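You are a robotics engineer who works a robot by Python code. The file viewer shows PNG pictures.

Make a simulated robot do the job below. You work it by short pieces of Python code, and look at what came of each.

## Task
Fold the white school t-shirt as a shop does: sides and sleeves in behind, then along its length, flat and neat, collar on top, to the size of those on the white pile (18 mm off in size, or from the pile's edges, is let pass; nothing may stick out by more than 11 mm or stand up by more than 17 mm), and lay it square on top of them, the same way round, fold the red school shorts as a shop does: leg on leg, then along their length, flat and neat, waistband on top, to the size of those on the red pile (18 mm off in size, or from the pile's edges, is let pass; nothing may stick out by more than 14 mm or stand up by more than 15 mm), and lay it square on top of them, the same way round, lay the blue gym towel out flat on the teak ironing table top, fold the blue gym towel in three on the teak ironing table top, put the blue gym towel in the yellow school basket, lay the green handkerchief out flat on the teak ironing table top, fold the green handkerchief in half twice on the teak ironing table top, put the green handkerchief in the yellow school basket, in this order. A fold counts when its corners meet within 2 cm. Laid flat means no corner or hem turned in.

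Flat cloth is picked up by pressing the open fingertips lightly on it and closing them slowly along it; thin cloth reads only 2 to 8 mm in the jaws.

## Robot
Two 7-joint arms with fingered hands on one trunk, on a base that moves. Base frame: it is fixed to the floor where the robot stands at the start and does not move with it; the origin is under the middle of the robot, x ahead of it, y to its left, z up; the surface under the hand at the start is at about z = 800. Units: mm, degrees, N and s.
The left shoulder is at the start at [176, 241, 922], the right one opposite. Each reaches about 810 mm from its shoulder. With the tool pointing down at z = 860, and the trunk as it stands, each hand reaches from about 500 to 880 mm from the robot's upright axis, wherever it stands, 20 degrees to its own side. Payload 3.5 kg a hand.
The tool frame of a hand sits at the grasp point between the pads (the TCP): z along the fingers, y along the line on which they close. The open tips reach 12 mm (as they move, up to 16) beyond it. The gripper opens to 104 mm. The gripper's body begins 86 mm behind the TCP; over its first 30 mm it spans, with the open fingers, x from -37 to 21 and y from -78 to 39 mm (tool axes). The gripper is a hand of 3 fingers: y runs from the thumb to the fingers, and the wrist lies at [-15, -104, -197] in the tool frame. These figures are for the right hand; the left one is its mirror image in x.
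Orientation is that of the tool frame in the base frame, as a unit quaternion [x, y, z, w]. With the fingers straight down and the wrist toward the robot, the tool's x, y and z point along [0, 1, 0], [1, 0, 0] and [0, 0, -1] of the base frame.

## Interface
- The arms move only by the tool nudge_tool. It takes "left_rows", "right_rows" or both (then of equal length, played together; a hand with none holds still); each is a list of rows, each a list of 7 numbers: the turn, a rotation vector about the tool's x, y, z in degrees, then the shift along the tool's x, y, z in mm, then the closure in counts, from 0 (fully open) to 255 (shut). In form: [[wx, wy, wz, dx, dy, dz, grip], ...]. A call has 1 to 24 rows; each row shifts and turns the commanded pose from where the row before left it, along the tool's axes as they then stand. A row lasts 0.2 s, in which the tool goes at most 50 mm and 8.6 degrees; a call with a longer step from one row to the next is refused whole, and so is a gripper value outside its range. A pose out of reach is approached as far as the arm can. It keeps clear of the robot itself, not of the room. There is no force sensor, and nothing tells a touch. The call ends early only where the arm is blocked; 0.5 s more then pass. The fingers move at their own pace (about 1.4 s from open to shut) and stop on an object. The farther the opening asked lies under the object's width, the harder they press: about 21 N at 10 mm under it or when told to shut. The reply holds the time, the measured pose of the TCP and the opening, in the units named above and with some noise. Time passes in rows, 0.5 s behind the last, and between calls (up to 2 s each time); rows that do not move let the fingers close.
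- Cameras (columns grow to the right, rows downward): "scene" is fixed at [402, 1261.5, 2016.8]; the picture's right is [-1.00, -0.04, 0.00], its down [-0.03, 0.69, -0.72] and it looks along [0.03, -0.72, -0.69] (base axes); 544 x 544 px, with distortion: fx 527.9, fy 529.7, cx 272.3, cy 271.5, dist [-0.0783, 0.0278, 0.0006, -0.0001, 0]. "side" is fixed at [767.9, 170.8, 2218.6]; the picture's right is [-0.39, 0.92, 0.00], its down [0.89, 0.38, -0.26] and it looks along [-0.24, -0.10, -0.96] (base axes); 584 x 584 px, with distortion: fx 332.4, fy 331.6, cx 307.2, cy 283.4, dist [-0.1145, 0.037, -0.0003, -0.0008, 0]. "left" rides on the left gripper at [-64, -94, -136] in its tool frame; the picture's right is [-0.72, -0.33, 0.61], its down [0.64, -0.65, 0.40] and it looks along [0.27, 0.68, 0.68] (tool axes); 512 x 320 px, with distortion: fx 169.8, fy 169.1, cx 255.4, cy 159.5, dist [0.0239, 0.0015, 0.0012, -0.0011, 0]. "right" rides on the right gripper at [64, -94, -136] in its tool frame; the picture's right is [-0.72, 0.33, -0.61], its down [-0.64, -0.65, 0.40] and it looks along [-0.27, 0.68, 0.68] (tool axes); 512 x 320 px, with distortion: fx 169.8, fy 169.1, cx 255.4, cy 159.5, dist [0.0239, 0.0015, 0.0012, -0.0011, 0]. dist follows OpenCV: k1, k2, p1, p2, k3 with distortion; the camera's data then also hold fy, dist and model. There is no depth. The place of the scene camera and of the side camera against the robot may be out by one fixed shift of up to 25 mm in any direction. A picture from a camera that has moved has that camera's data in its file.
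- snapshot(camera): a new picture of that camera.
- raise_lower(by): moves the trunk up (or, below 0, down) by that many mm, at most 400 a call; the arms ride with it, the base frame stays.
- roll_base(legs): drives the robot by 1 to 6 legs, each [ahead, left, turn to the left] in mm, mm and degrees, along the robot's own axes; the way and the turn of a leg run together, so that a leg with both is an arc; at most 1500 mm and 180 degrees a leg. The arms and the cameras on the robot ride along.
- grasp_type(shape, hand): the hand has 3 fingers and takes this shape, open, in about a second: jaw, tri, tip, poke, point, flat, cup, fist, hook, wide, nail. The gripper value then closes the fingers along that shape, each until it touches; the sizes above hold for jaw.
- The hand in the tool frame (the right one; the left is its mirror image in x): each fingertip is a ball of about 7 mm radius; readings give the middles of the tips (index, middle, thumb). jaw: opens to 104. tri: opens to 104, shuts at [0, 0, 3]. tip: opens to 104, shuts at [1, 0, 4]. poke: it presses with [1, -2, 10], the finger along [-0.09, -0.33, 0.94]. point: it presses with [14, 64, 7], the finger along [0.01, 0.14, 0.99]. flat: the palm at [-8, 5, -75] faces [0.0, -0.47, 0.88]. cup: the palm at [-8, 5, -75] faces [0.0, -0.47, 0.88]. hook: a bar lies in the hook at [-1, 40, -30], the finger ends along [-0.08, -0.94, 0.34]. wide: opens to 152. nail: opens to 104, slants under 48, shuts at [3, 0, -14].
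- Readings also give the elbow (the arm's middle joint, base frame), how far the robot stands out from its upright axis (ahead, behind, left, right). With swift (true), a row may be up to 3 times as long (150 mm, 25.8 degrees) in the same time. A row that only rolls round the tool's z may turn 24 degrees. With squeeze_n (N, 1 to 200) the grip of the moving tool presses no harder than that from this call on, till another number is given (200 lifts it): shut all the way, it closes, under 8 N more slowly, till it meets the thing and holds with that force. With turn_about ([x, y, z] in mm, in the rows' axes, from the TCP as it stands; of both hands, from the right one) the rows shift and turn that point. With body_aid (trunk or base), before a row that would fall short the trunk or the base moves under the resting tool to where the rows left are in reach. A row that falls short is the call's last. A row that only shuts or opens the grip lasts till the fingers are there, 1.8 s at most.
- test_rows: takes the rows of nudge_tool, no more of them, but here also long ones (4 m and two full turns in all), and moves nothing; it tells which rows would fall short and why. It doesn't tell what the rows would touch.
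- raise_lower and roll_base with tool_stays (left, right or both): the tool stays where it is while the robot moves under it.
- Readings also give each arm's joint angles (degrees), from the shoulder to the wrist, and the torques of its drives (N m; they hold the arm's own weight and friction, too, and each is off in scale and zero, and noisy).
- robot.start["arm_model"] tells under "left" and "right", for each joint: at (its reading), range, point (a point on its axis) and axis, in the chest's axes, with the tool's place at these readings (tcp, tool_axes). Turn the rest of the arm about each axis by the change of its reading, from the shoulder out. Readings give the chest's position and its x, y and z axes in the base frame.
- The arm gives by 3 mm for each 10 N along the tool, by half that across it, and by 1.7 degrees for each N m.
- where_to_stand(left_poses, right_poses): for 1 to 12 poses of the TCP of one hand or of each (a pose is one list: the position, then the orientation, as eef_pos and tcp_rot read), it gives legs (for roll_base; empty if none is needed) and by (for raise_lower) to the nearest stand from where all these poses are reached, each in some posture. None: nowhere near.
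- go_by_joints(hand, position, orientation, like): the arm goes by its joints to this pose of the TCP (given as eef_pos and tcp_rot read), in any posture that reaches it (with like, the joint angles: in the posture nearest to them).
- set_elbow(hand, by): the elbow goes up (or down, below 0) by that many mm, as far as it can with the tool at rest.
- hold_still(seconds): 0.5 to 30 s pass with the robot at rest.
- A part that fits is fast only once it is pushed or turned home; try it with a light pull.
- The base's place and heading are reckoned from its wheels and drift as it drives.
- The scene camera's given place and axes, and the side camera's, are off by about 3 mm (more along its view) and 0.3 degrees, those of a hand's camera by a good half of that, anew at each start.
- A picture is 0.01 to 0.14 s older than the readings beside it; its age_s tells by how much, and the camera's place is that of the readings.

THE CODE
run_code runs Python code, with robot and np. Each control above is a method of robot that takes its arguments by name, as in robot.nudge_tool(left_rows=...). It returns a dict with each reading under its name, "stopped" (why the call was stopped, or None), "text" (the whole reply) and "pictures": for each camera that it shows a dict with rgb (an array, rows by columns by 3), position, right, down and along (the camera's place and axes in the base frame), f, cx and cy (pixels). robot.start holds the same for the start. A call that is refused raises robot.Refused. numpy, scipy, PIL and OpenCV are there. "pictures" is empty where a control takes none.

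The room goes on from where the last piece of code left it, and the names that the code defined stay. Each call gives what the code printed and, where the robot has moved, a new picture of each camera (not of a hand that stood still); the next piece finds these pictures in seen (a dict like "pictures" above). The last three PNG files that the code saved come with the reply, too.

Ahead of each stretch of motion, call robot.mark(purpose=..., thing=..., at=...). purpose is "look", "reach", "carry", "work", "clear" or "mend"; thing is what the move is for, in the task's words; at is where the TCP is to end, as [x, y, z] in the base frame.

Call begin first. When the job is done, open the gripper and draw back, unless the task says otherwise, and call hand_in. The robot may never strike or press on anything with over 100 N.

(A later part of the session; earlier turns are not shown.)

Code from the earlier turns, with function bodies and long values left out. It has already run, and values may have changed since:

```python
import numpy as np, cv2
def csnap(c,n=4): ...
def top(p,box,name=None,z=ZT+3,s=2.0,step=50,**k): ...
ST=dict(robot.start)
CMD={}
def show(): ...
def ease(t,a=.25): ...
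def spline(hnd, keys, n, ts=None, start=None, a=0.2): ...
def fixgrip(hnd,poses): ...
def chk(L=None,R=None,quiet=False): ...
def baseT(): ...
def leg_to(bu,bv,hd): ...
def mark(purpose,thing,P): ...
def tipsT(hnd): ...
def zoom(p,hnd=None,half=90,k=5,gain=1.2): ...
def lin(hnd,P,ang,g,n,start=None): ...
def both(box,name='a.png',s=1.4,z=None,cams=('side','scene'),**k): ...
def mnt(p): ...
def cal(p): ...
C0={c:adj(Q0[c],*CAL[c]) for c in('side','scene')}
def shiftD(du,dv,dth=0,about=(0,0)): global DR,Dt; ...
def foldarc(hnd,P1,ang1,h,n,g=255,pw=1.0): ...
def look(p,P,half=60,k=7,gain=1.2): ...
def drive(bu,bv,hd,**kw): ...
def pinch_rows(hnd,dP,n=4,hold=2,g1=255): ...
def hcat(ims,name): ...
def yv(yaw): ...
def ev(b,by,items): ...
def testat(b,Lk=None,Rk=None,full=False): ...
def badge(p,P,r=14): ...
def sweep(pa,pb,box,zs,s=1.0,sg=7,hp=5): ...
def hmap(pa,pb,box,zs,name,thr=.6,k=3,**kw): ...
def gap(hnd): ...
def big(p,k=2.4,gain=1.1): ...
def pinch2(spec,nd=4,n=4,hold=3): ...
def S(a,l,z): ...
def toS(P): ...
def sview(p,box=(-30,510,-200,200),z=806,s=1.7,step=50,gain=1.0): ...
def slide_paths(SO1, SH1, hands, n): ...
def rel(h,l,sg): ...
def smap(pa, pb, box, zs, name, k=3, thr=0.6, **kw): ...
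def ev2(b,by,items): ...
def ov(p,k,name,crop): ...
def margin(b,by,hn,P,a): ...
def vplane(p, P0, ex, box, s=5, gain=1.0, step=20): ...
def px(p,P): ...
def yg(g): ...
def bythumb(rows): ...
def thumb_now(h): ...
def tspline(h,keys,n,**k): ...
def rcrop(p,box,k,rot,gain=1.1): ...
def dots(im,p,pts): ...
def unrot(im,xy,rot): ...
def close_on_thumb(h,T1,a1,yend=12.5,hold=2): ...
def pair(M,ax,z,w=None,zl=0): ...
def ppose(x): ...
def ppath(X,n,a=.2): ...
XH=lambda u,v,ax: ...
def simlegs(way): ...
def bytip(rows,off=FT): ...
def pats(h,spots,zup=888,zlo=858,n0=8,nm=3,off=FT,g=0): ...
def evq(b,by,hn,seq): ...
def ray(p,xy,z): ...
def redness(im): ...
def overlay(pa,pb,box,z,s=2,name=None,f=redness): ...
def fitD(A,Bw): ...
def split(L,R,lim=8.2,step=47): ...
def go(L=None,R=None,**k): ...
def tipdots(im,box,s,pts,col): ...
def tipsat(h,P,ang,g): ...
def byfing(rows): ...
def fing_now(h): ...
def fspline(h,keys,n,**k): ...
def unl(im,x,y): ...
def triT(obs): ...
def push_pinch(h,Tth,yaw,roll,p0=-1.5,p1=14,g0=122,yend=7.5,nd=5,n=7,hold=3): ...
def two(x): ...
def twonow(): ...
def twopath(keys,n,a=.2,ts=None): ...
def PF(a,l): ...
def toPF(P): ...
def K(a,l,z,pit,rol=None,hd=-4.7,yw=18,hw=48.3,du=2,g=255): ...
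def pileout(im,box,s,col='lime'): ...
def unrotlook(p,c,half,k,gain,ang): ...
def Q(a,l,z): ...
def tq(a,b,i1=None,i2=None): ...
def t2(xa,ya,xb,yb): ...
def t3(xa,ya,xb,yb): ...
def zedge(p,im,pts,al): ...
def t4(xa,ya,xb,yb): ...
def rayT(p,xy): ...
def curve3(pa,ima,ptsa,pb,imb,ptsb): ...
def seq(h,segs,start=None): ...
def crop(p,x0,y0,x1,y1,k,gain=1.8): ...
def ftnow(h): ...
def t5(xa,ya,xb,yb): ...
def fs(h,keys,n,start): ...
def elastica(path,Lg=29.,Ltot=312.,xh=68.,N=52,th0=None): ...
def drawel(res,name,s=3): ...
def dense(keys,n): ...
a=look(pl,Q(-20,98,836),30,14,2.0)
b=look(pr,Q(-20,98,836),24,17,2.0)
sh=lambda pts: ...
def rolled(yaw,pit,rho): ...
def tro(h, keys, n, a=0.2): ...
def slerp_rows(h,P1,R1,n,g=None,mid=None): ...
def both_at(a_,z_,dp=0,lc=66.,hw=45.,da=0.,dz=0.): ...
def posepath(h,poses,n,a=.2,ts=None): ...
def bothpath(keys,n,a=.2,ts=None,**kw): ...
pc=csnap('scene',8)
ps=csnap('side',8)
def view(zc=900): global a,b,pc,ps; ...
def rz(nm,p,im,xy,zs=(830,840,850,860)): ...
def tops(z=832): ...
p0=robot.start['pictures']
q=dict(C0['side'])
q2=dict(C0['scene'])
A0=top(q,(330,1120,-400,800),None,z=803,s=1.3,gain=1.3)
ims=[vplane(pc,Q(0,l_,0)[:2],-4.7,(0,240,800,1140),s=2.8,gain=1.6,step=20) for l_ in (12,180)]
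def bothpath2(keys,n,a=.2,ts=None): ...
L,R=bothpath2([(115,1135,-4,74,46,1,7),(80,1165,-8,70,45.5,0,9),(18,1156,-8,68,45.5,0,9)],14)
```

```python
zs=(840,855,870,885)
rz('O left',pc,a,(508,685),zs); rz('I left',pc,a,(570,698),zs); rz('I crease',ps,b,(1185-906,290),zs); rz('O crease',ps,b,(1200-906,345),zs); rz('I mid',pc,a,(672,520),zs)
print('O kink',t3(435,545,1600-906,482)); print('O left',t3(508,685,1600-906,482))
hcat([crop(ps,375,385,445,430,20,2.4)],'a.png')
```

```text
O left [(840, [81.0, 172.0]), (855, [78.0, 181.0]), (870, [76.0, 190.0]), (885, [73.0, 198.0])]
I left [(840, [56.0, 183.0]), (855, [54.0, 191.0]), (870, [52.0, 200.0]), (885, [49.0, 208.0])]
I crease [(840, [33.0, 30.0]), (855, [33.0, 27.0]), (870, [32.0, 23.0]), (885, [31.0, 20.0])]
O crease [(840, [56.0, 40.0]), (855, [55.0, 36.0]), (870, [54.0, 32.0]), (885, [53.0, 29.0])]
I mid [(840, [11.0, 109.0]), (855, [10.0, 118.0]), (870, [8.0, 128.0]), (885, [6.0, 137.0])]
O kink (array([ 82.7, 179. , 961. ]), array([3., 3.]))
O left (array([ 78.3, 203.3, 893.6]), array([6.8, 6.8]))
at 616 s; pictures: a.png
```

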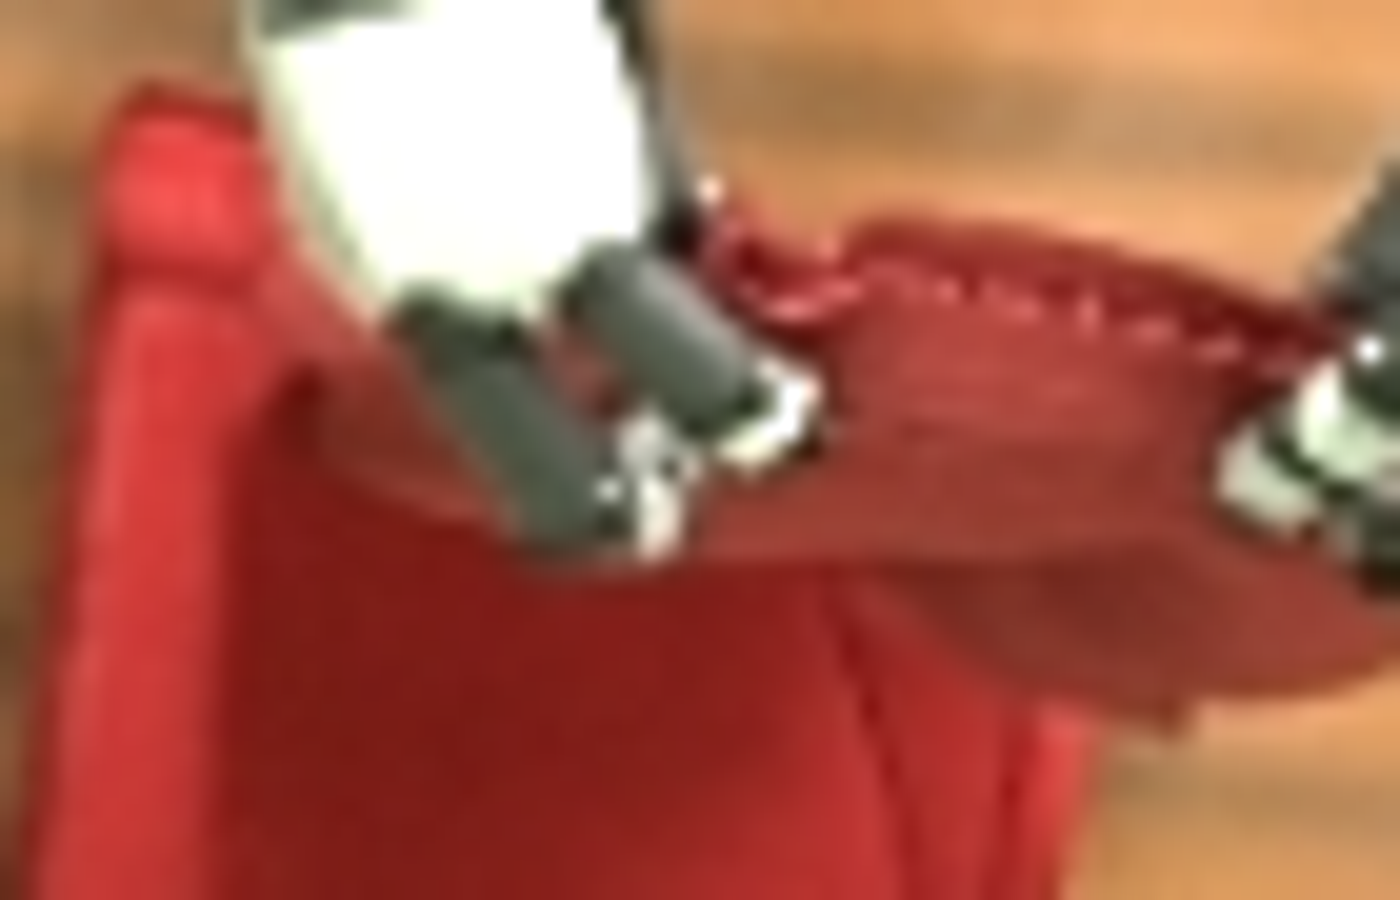

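```python
L,R=bothpath2([(11,1142,-8,79,45.5,-3,9),(14,1128,-8,81,45.5,-3,9),(55,1117,-6,81,45.5,-2,9),(100,1097,-3,81,45.5,0,8.5)],13,ts=np.array([0,.2,.38,.68,1]))
print(chk(L,R,quiet=True))
mark('work','red school shorts',Q(100,81,1097))
go(L,R); view(); tops()
```

```text
True
at 620 s; pictures: scene, right, left, side, a.png, b.png
```

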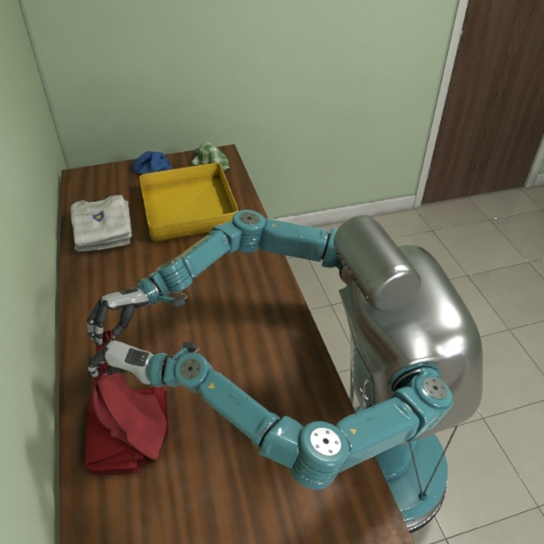

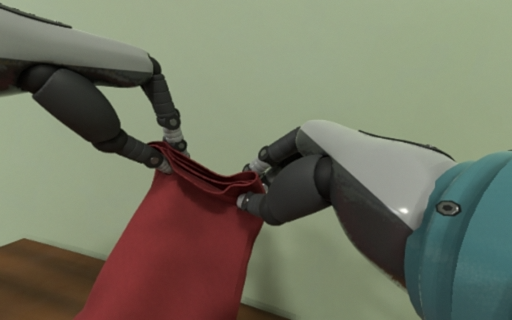

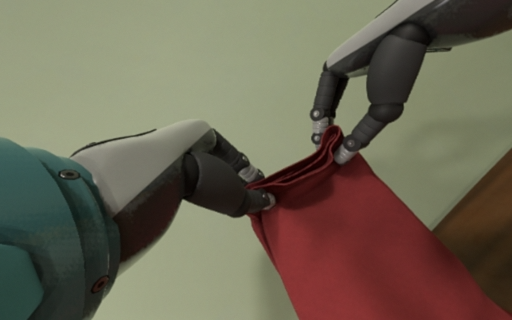

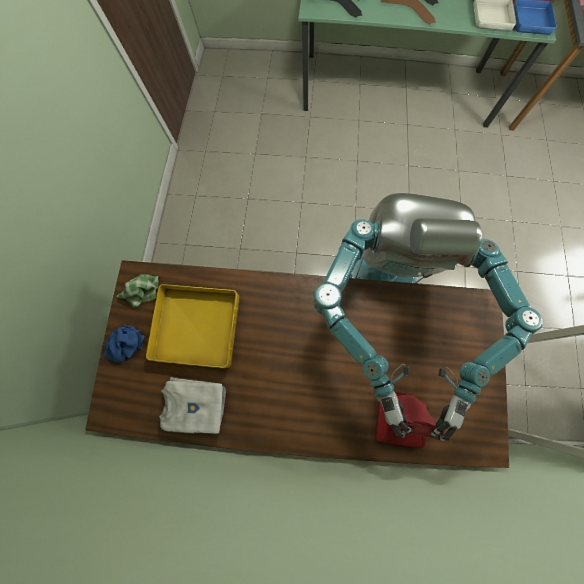

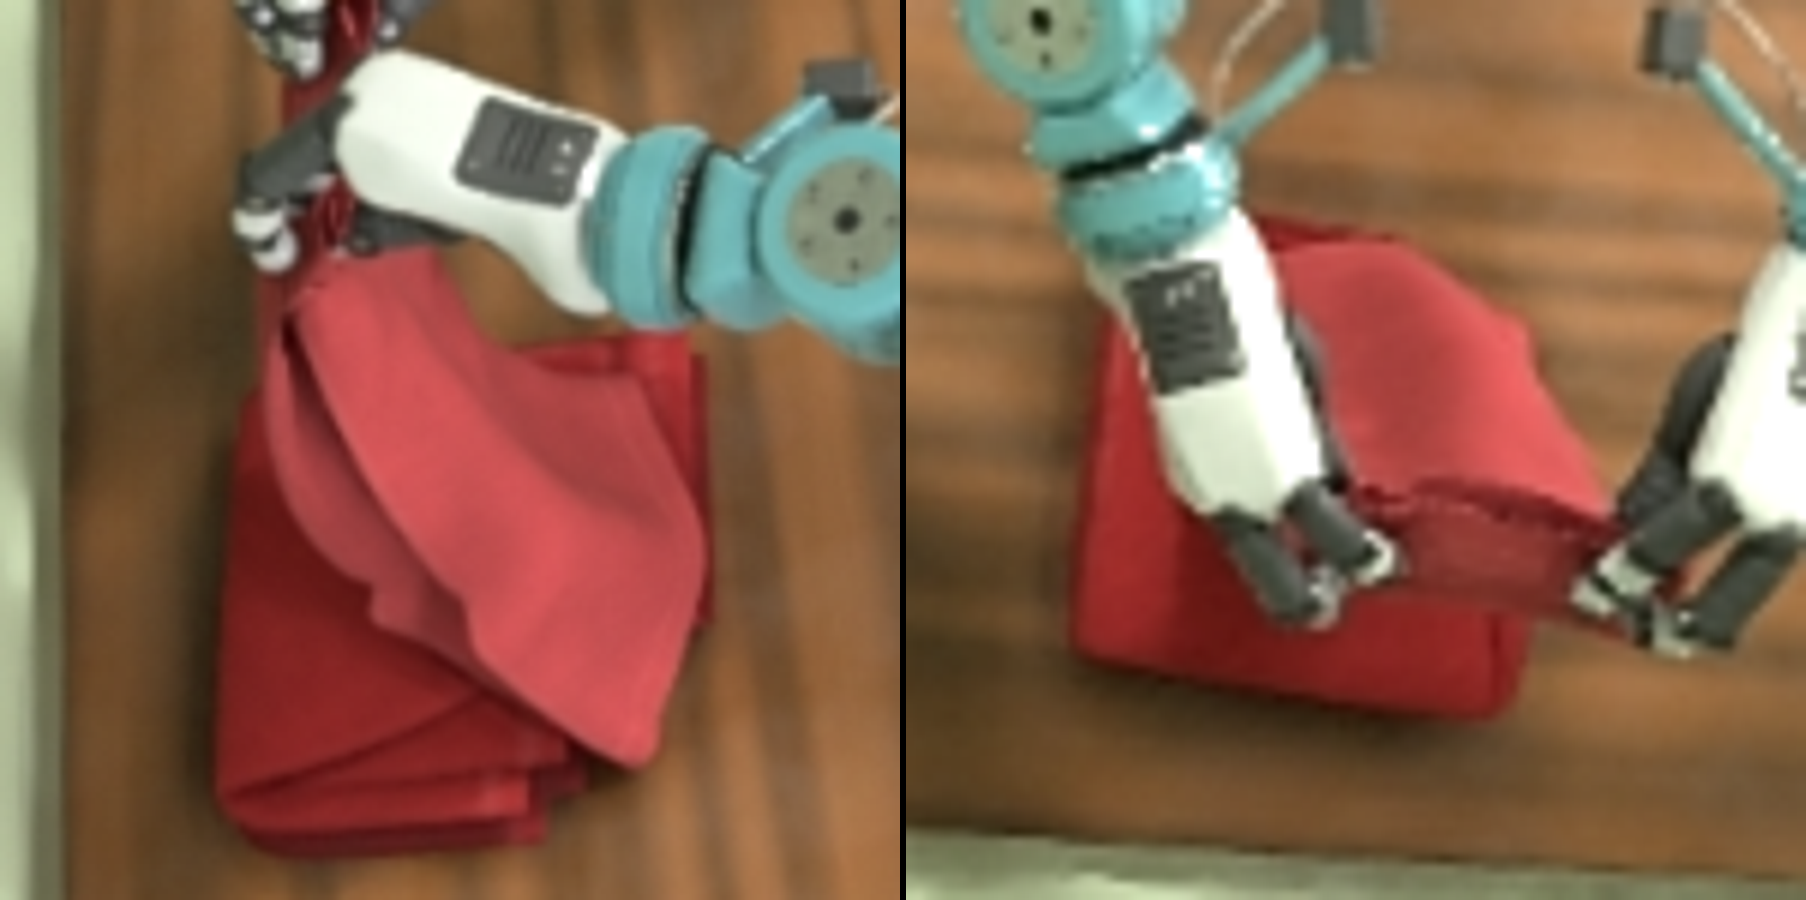

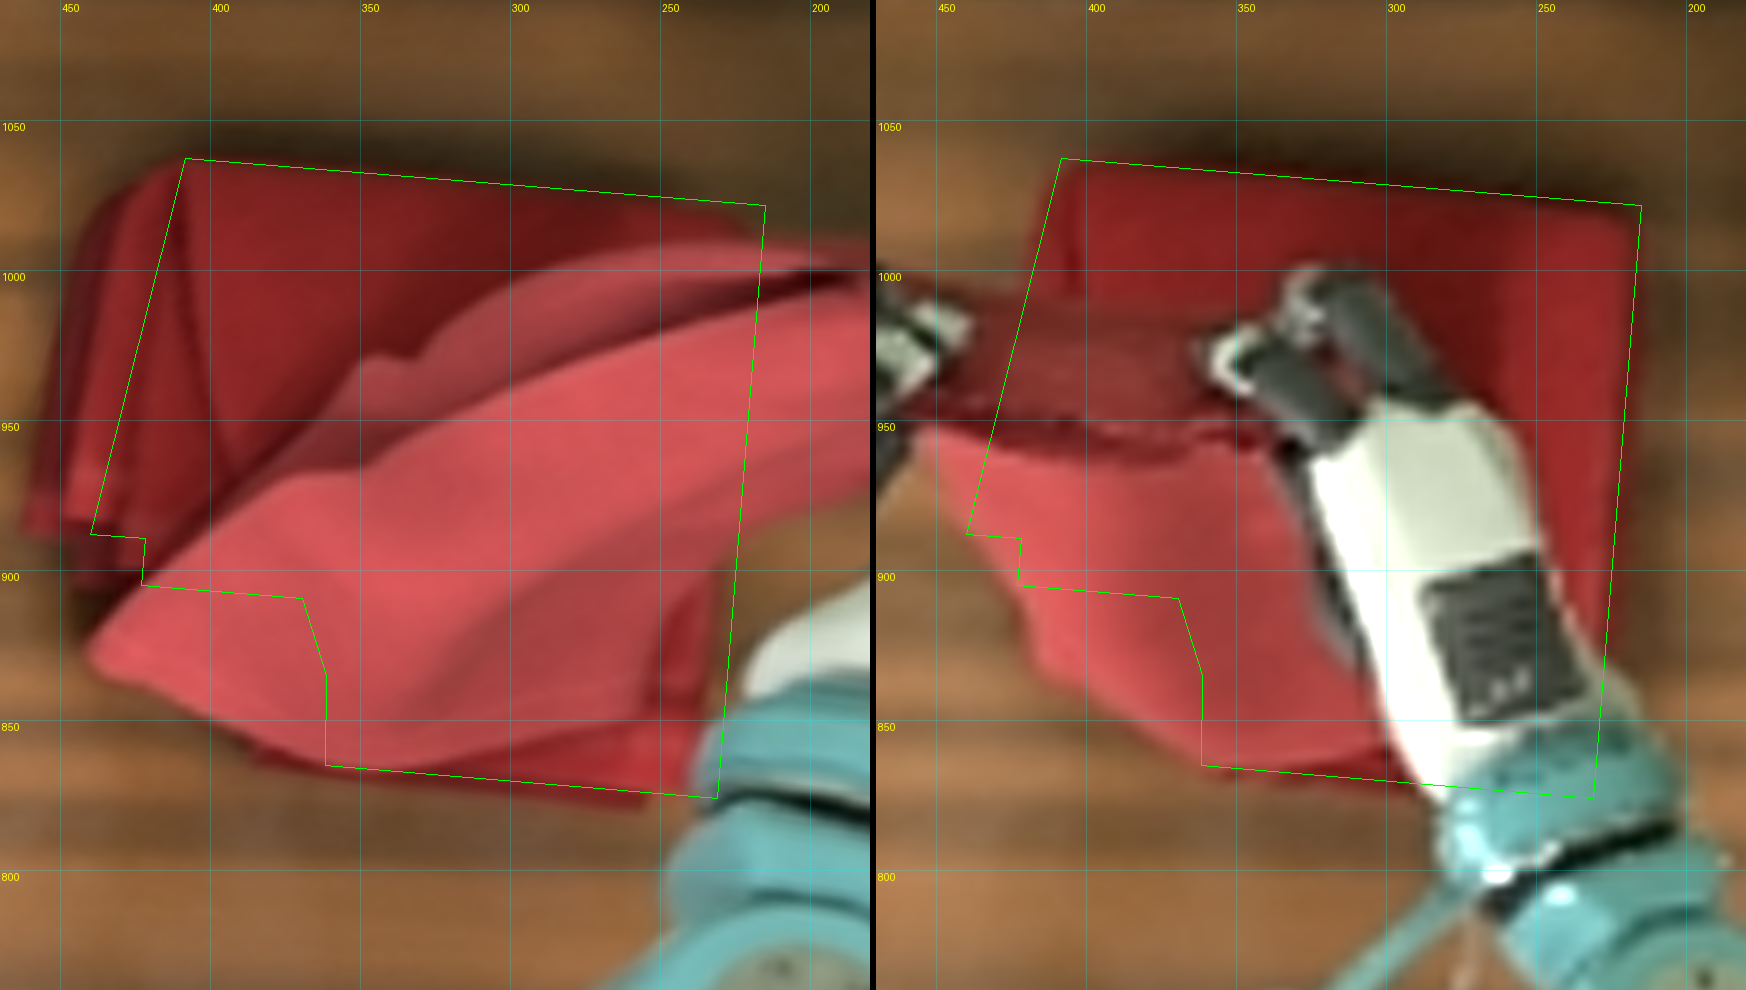

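```python
L,R=bothpath2([(140,1096,-1,82,45.5,0,8.5)],5)
print(chk(L,R,quiet=True))
mark('work','red school shorts',Q(140,82,1096))
go(L,R); view(); tops()
```

```text
True
at 622 s; pictures: scene, right, left, side, a.png, b.png
```

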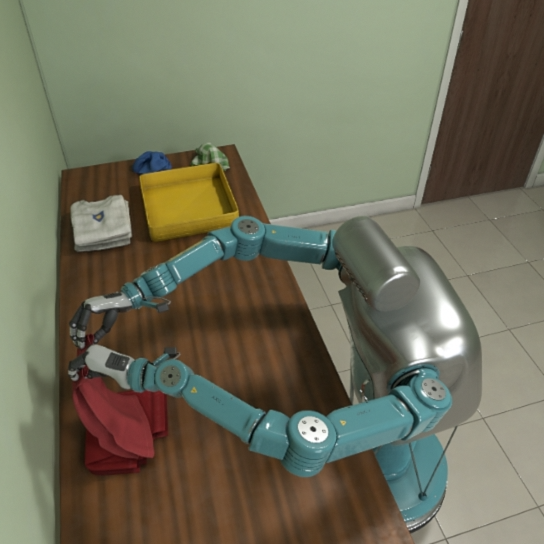

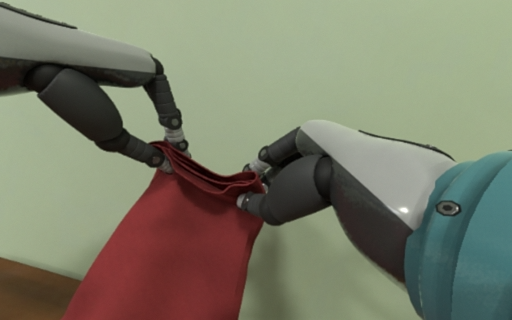

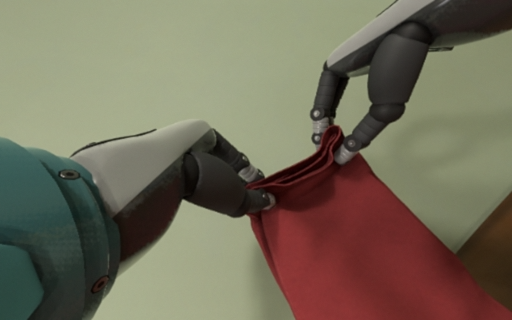

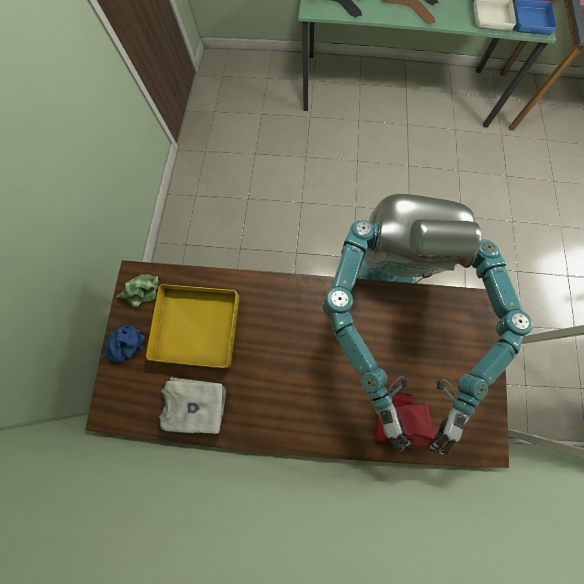

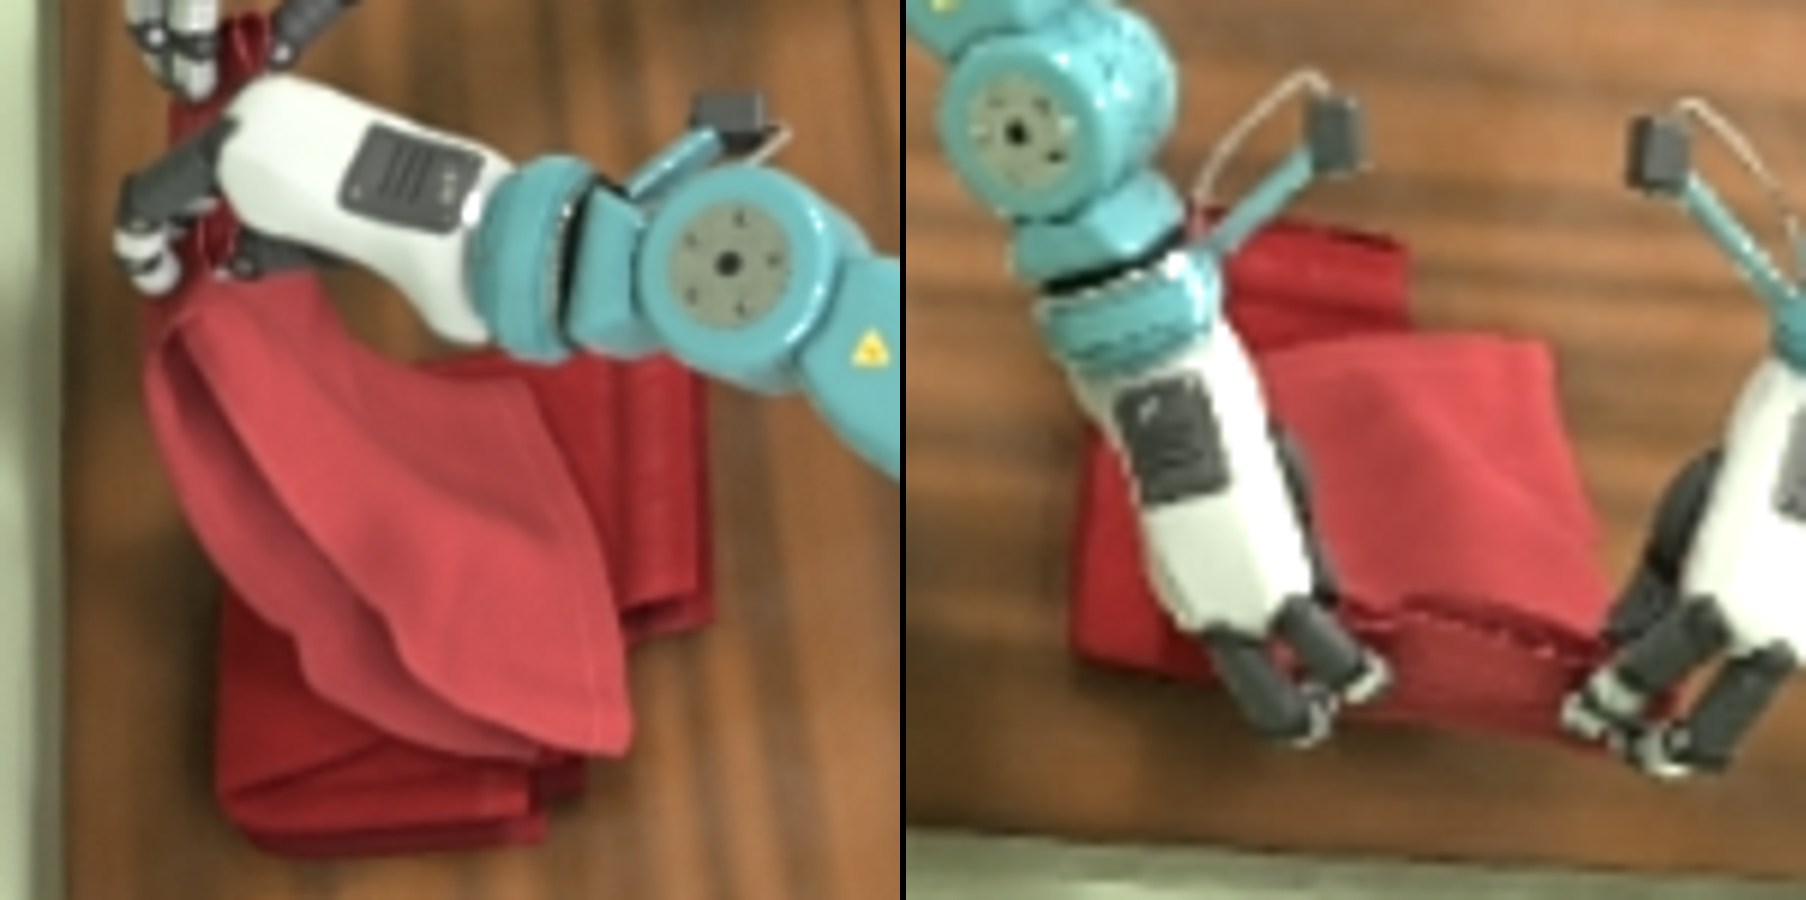

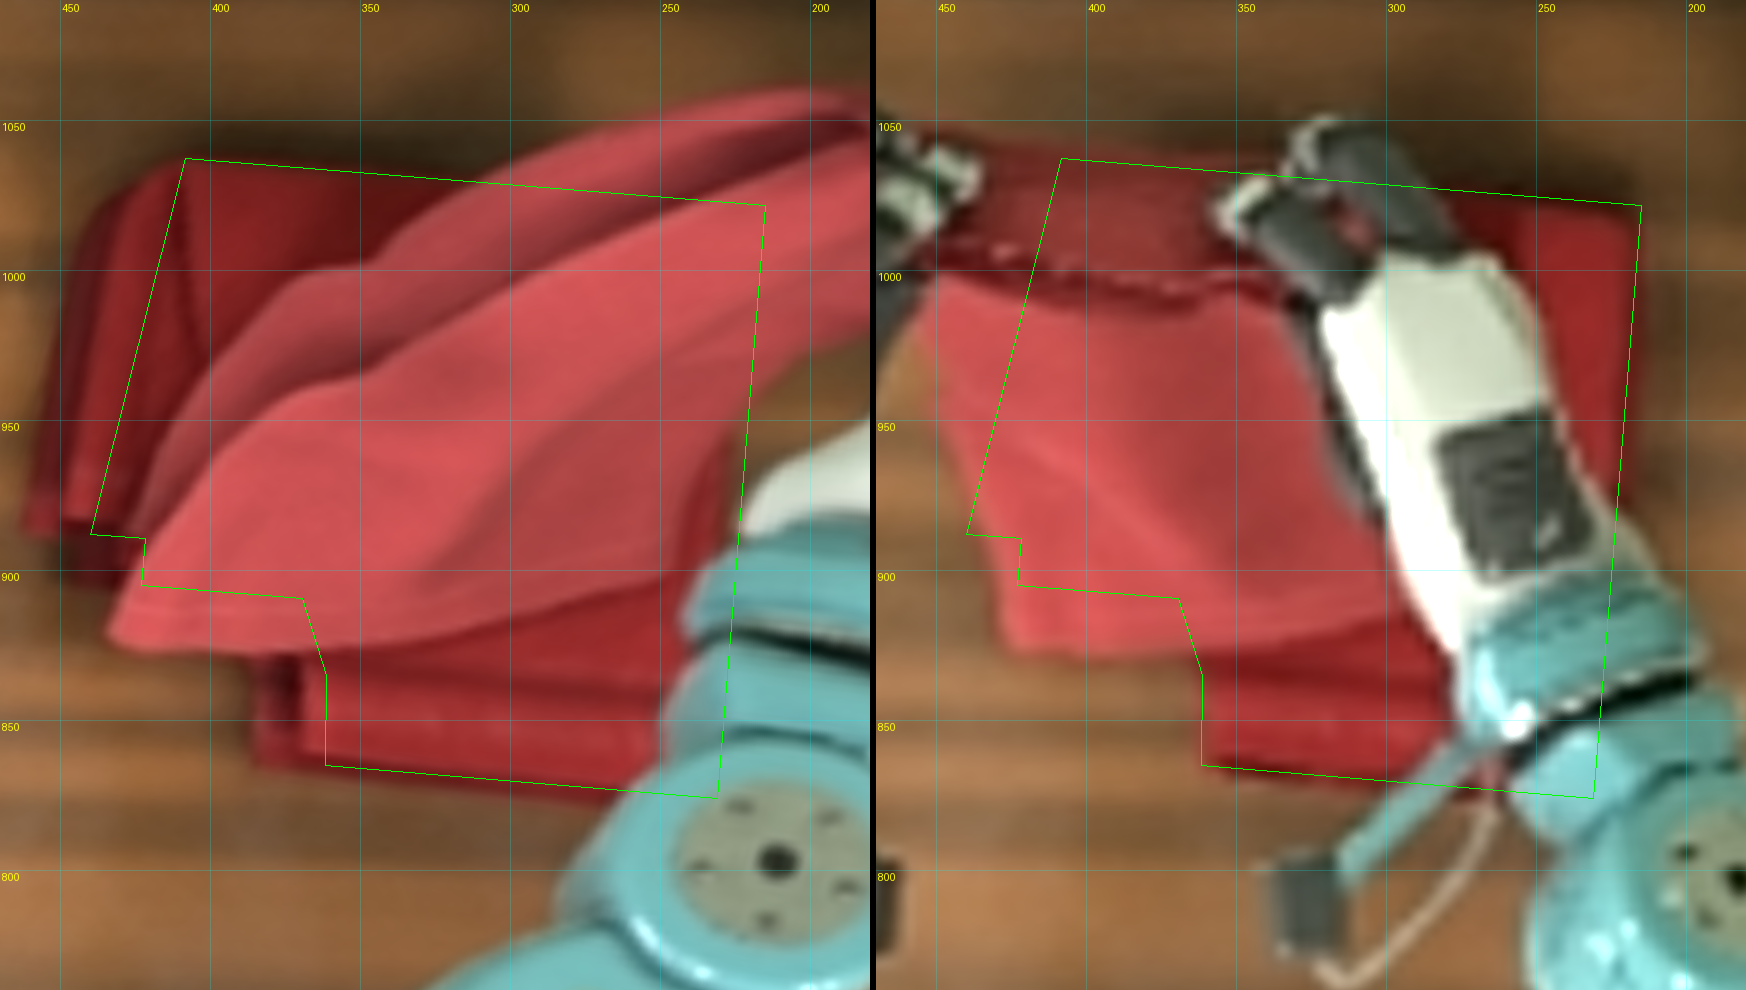

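```python
L,R=bothpath2([(146,1093,0,81,44,6,13)],4)
print(chk(L,R,quiet=True))
mark('work','red school shorts',Q(146,81,1093))
go(L,R); view(); tops()
```

```text
True
at 623 s; pictures: scene, right, left, side, a.png, b.png
```

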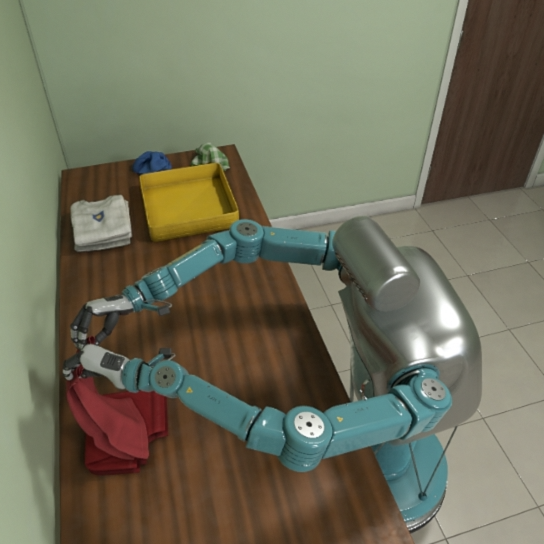

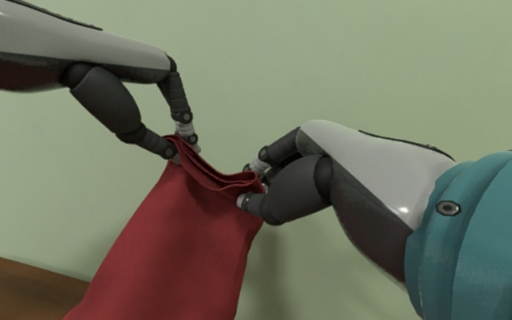

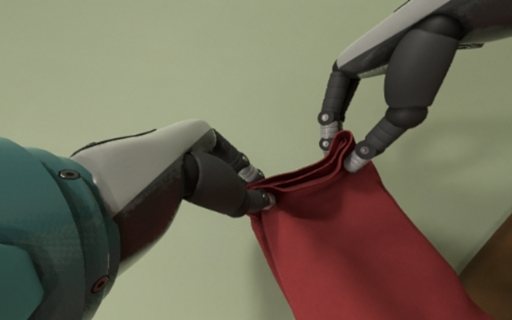

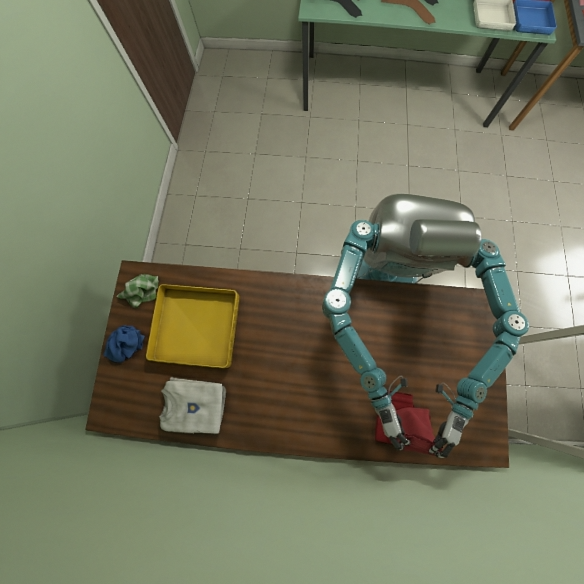

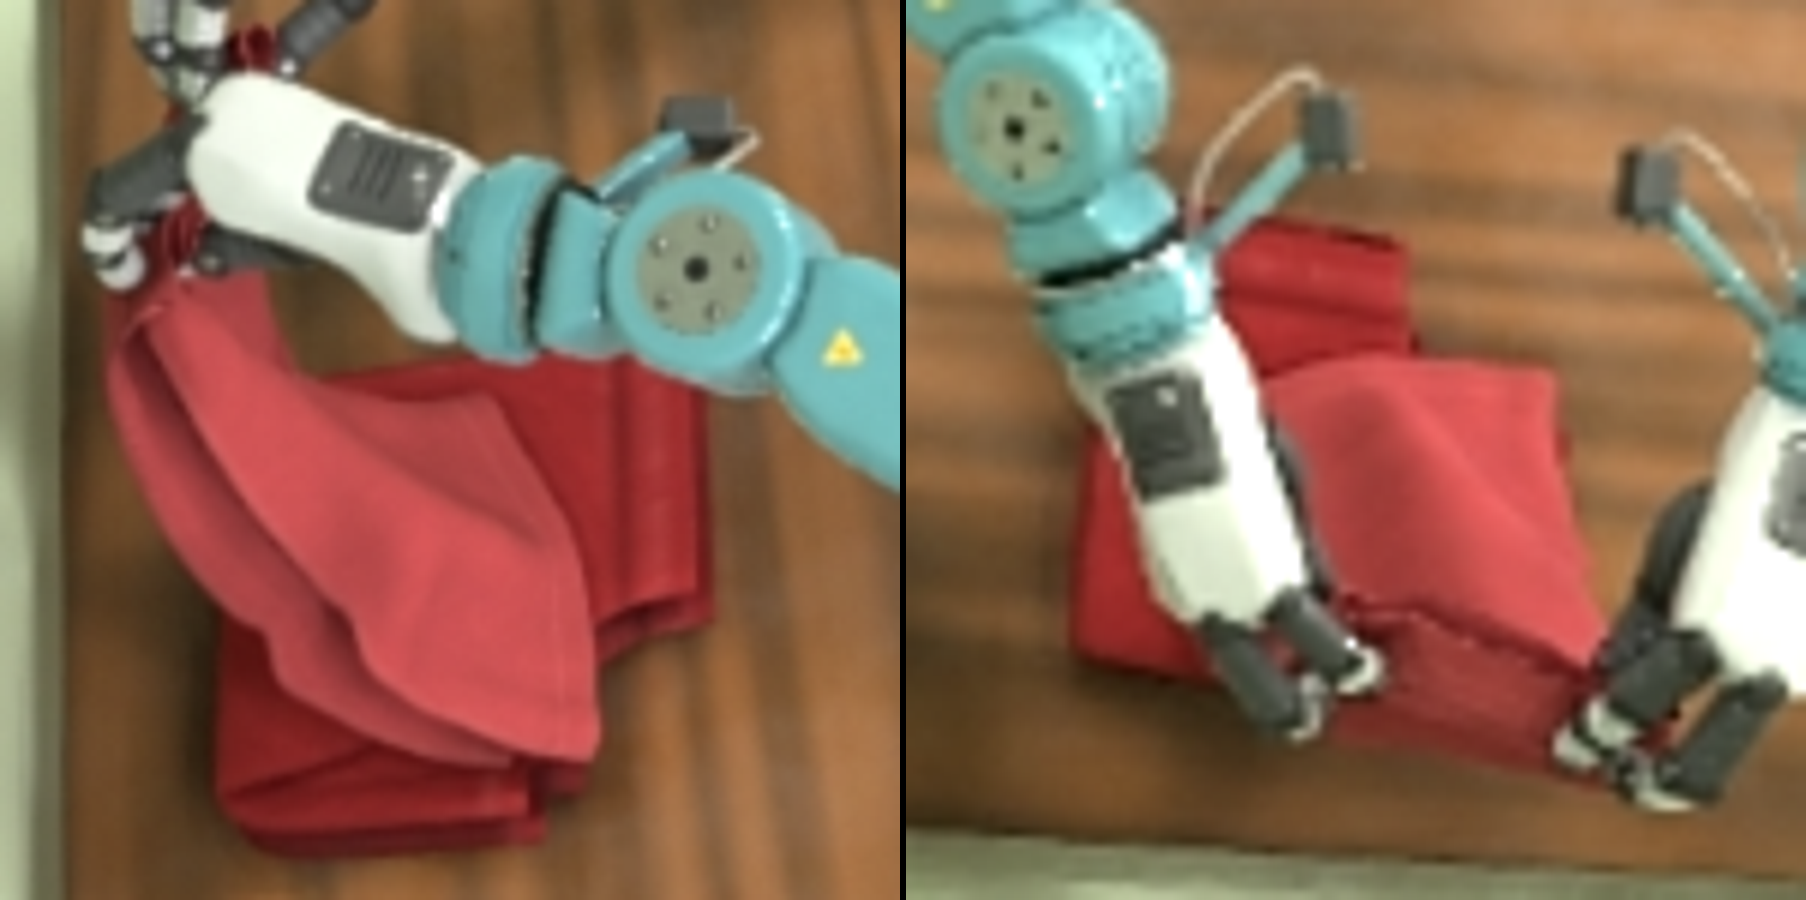

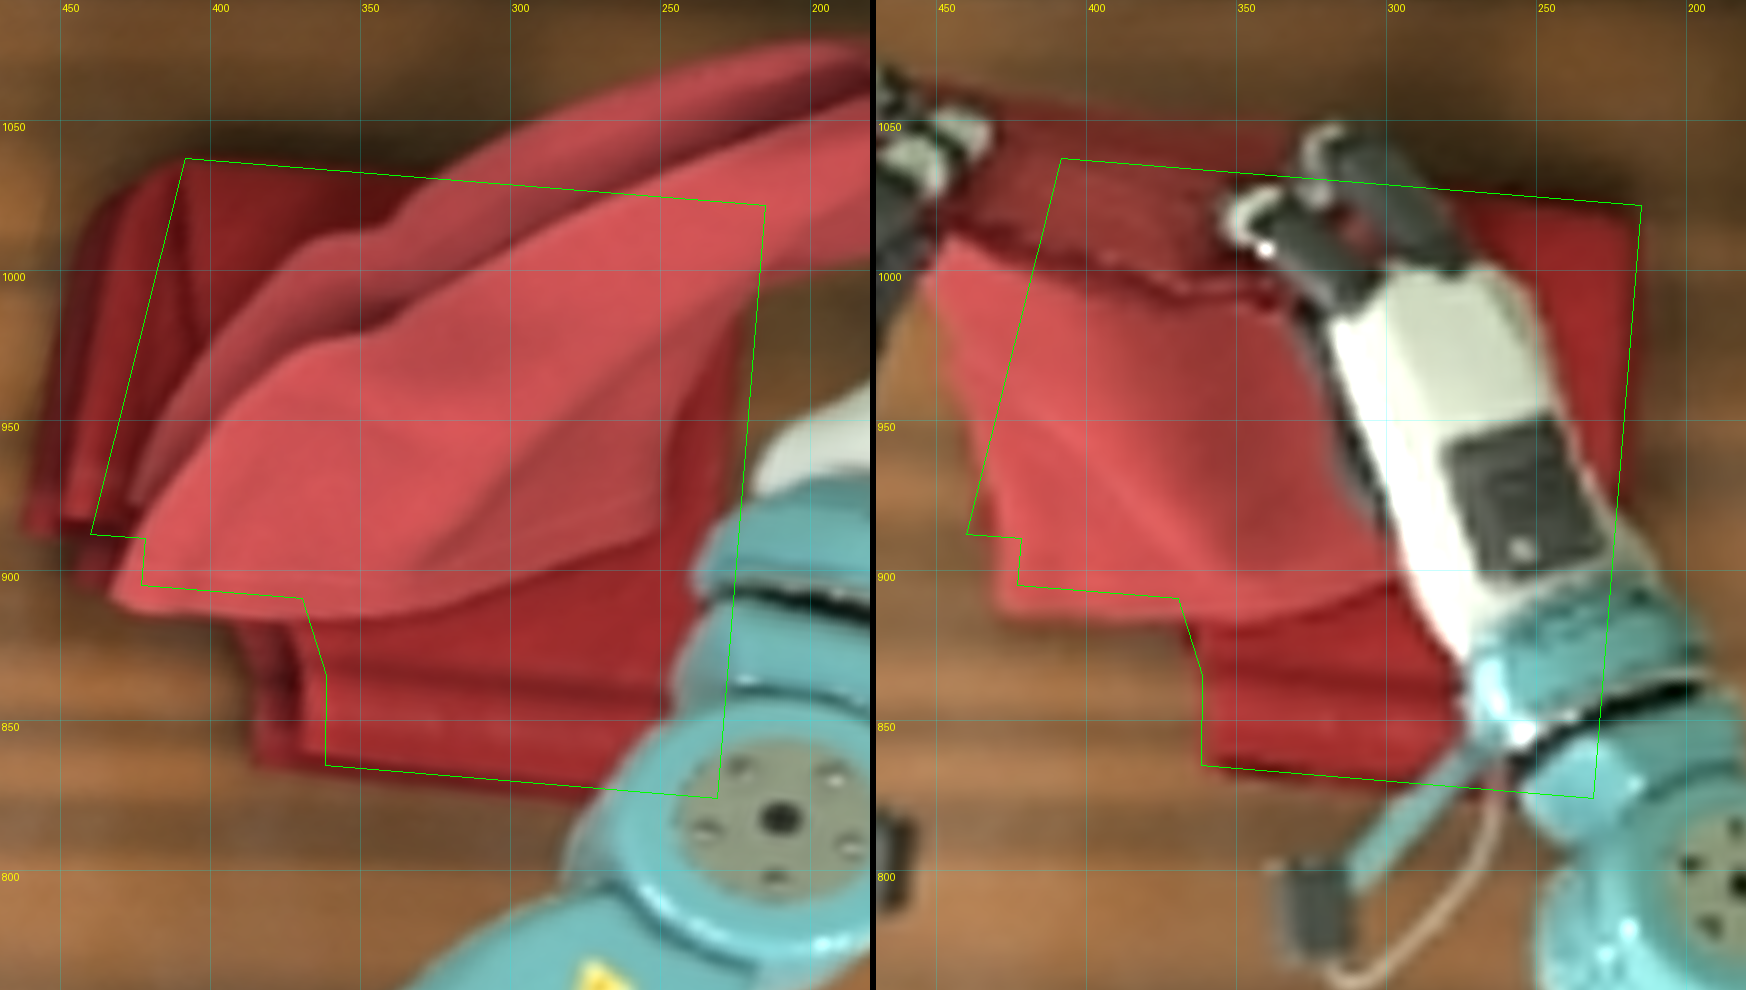

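```python
L,R=bothpath2([(148,1068,1,76,45,2,9),(168,1032,4,71,45.5,0,7),(180,992,5,68,45.5,0,6)],11)
print(chk(L,R,quiet=True))
mark('work','red school shorts',Q(180,68,992))
go(L,R); view(); tops(); print(ST['left_elbow'],ST['right_elbow'])
```

```text
True
[393.3, 728.9, 1001.0] [501.2, 199.6, 1003.5]
at 626 s; pictures: scene, right, left, side, a.png, b.png
```

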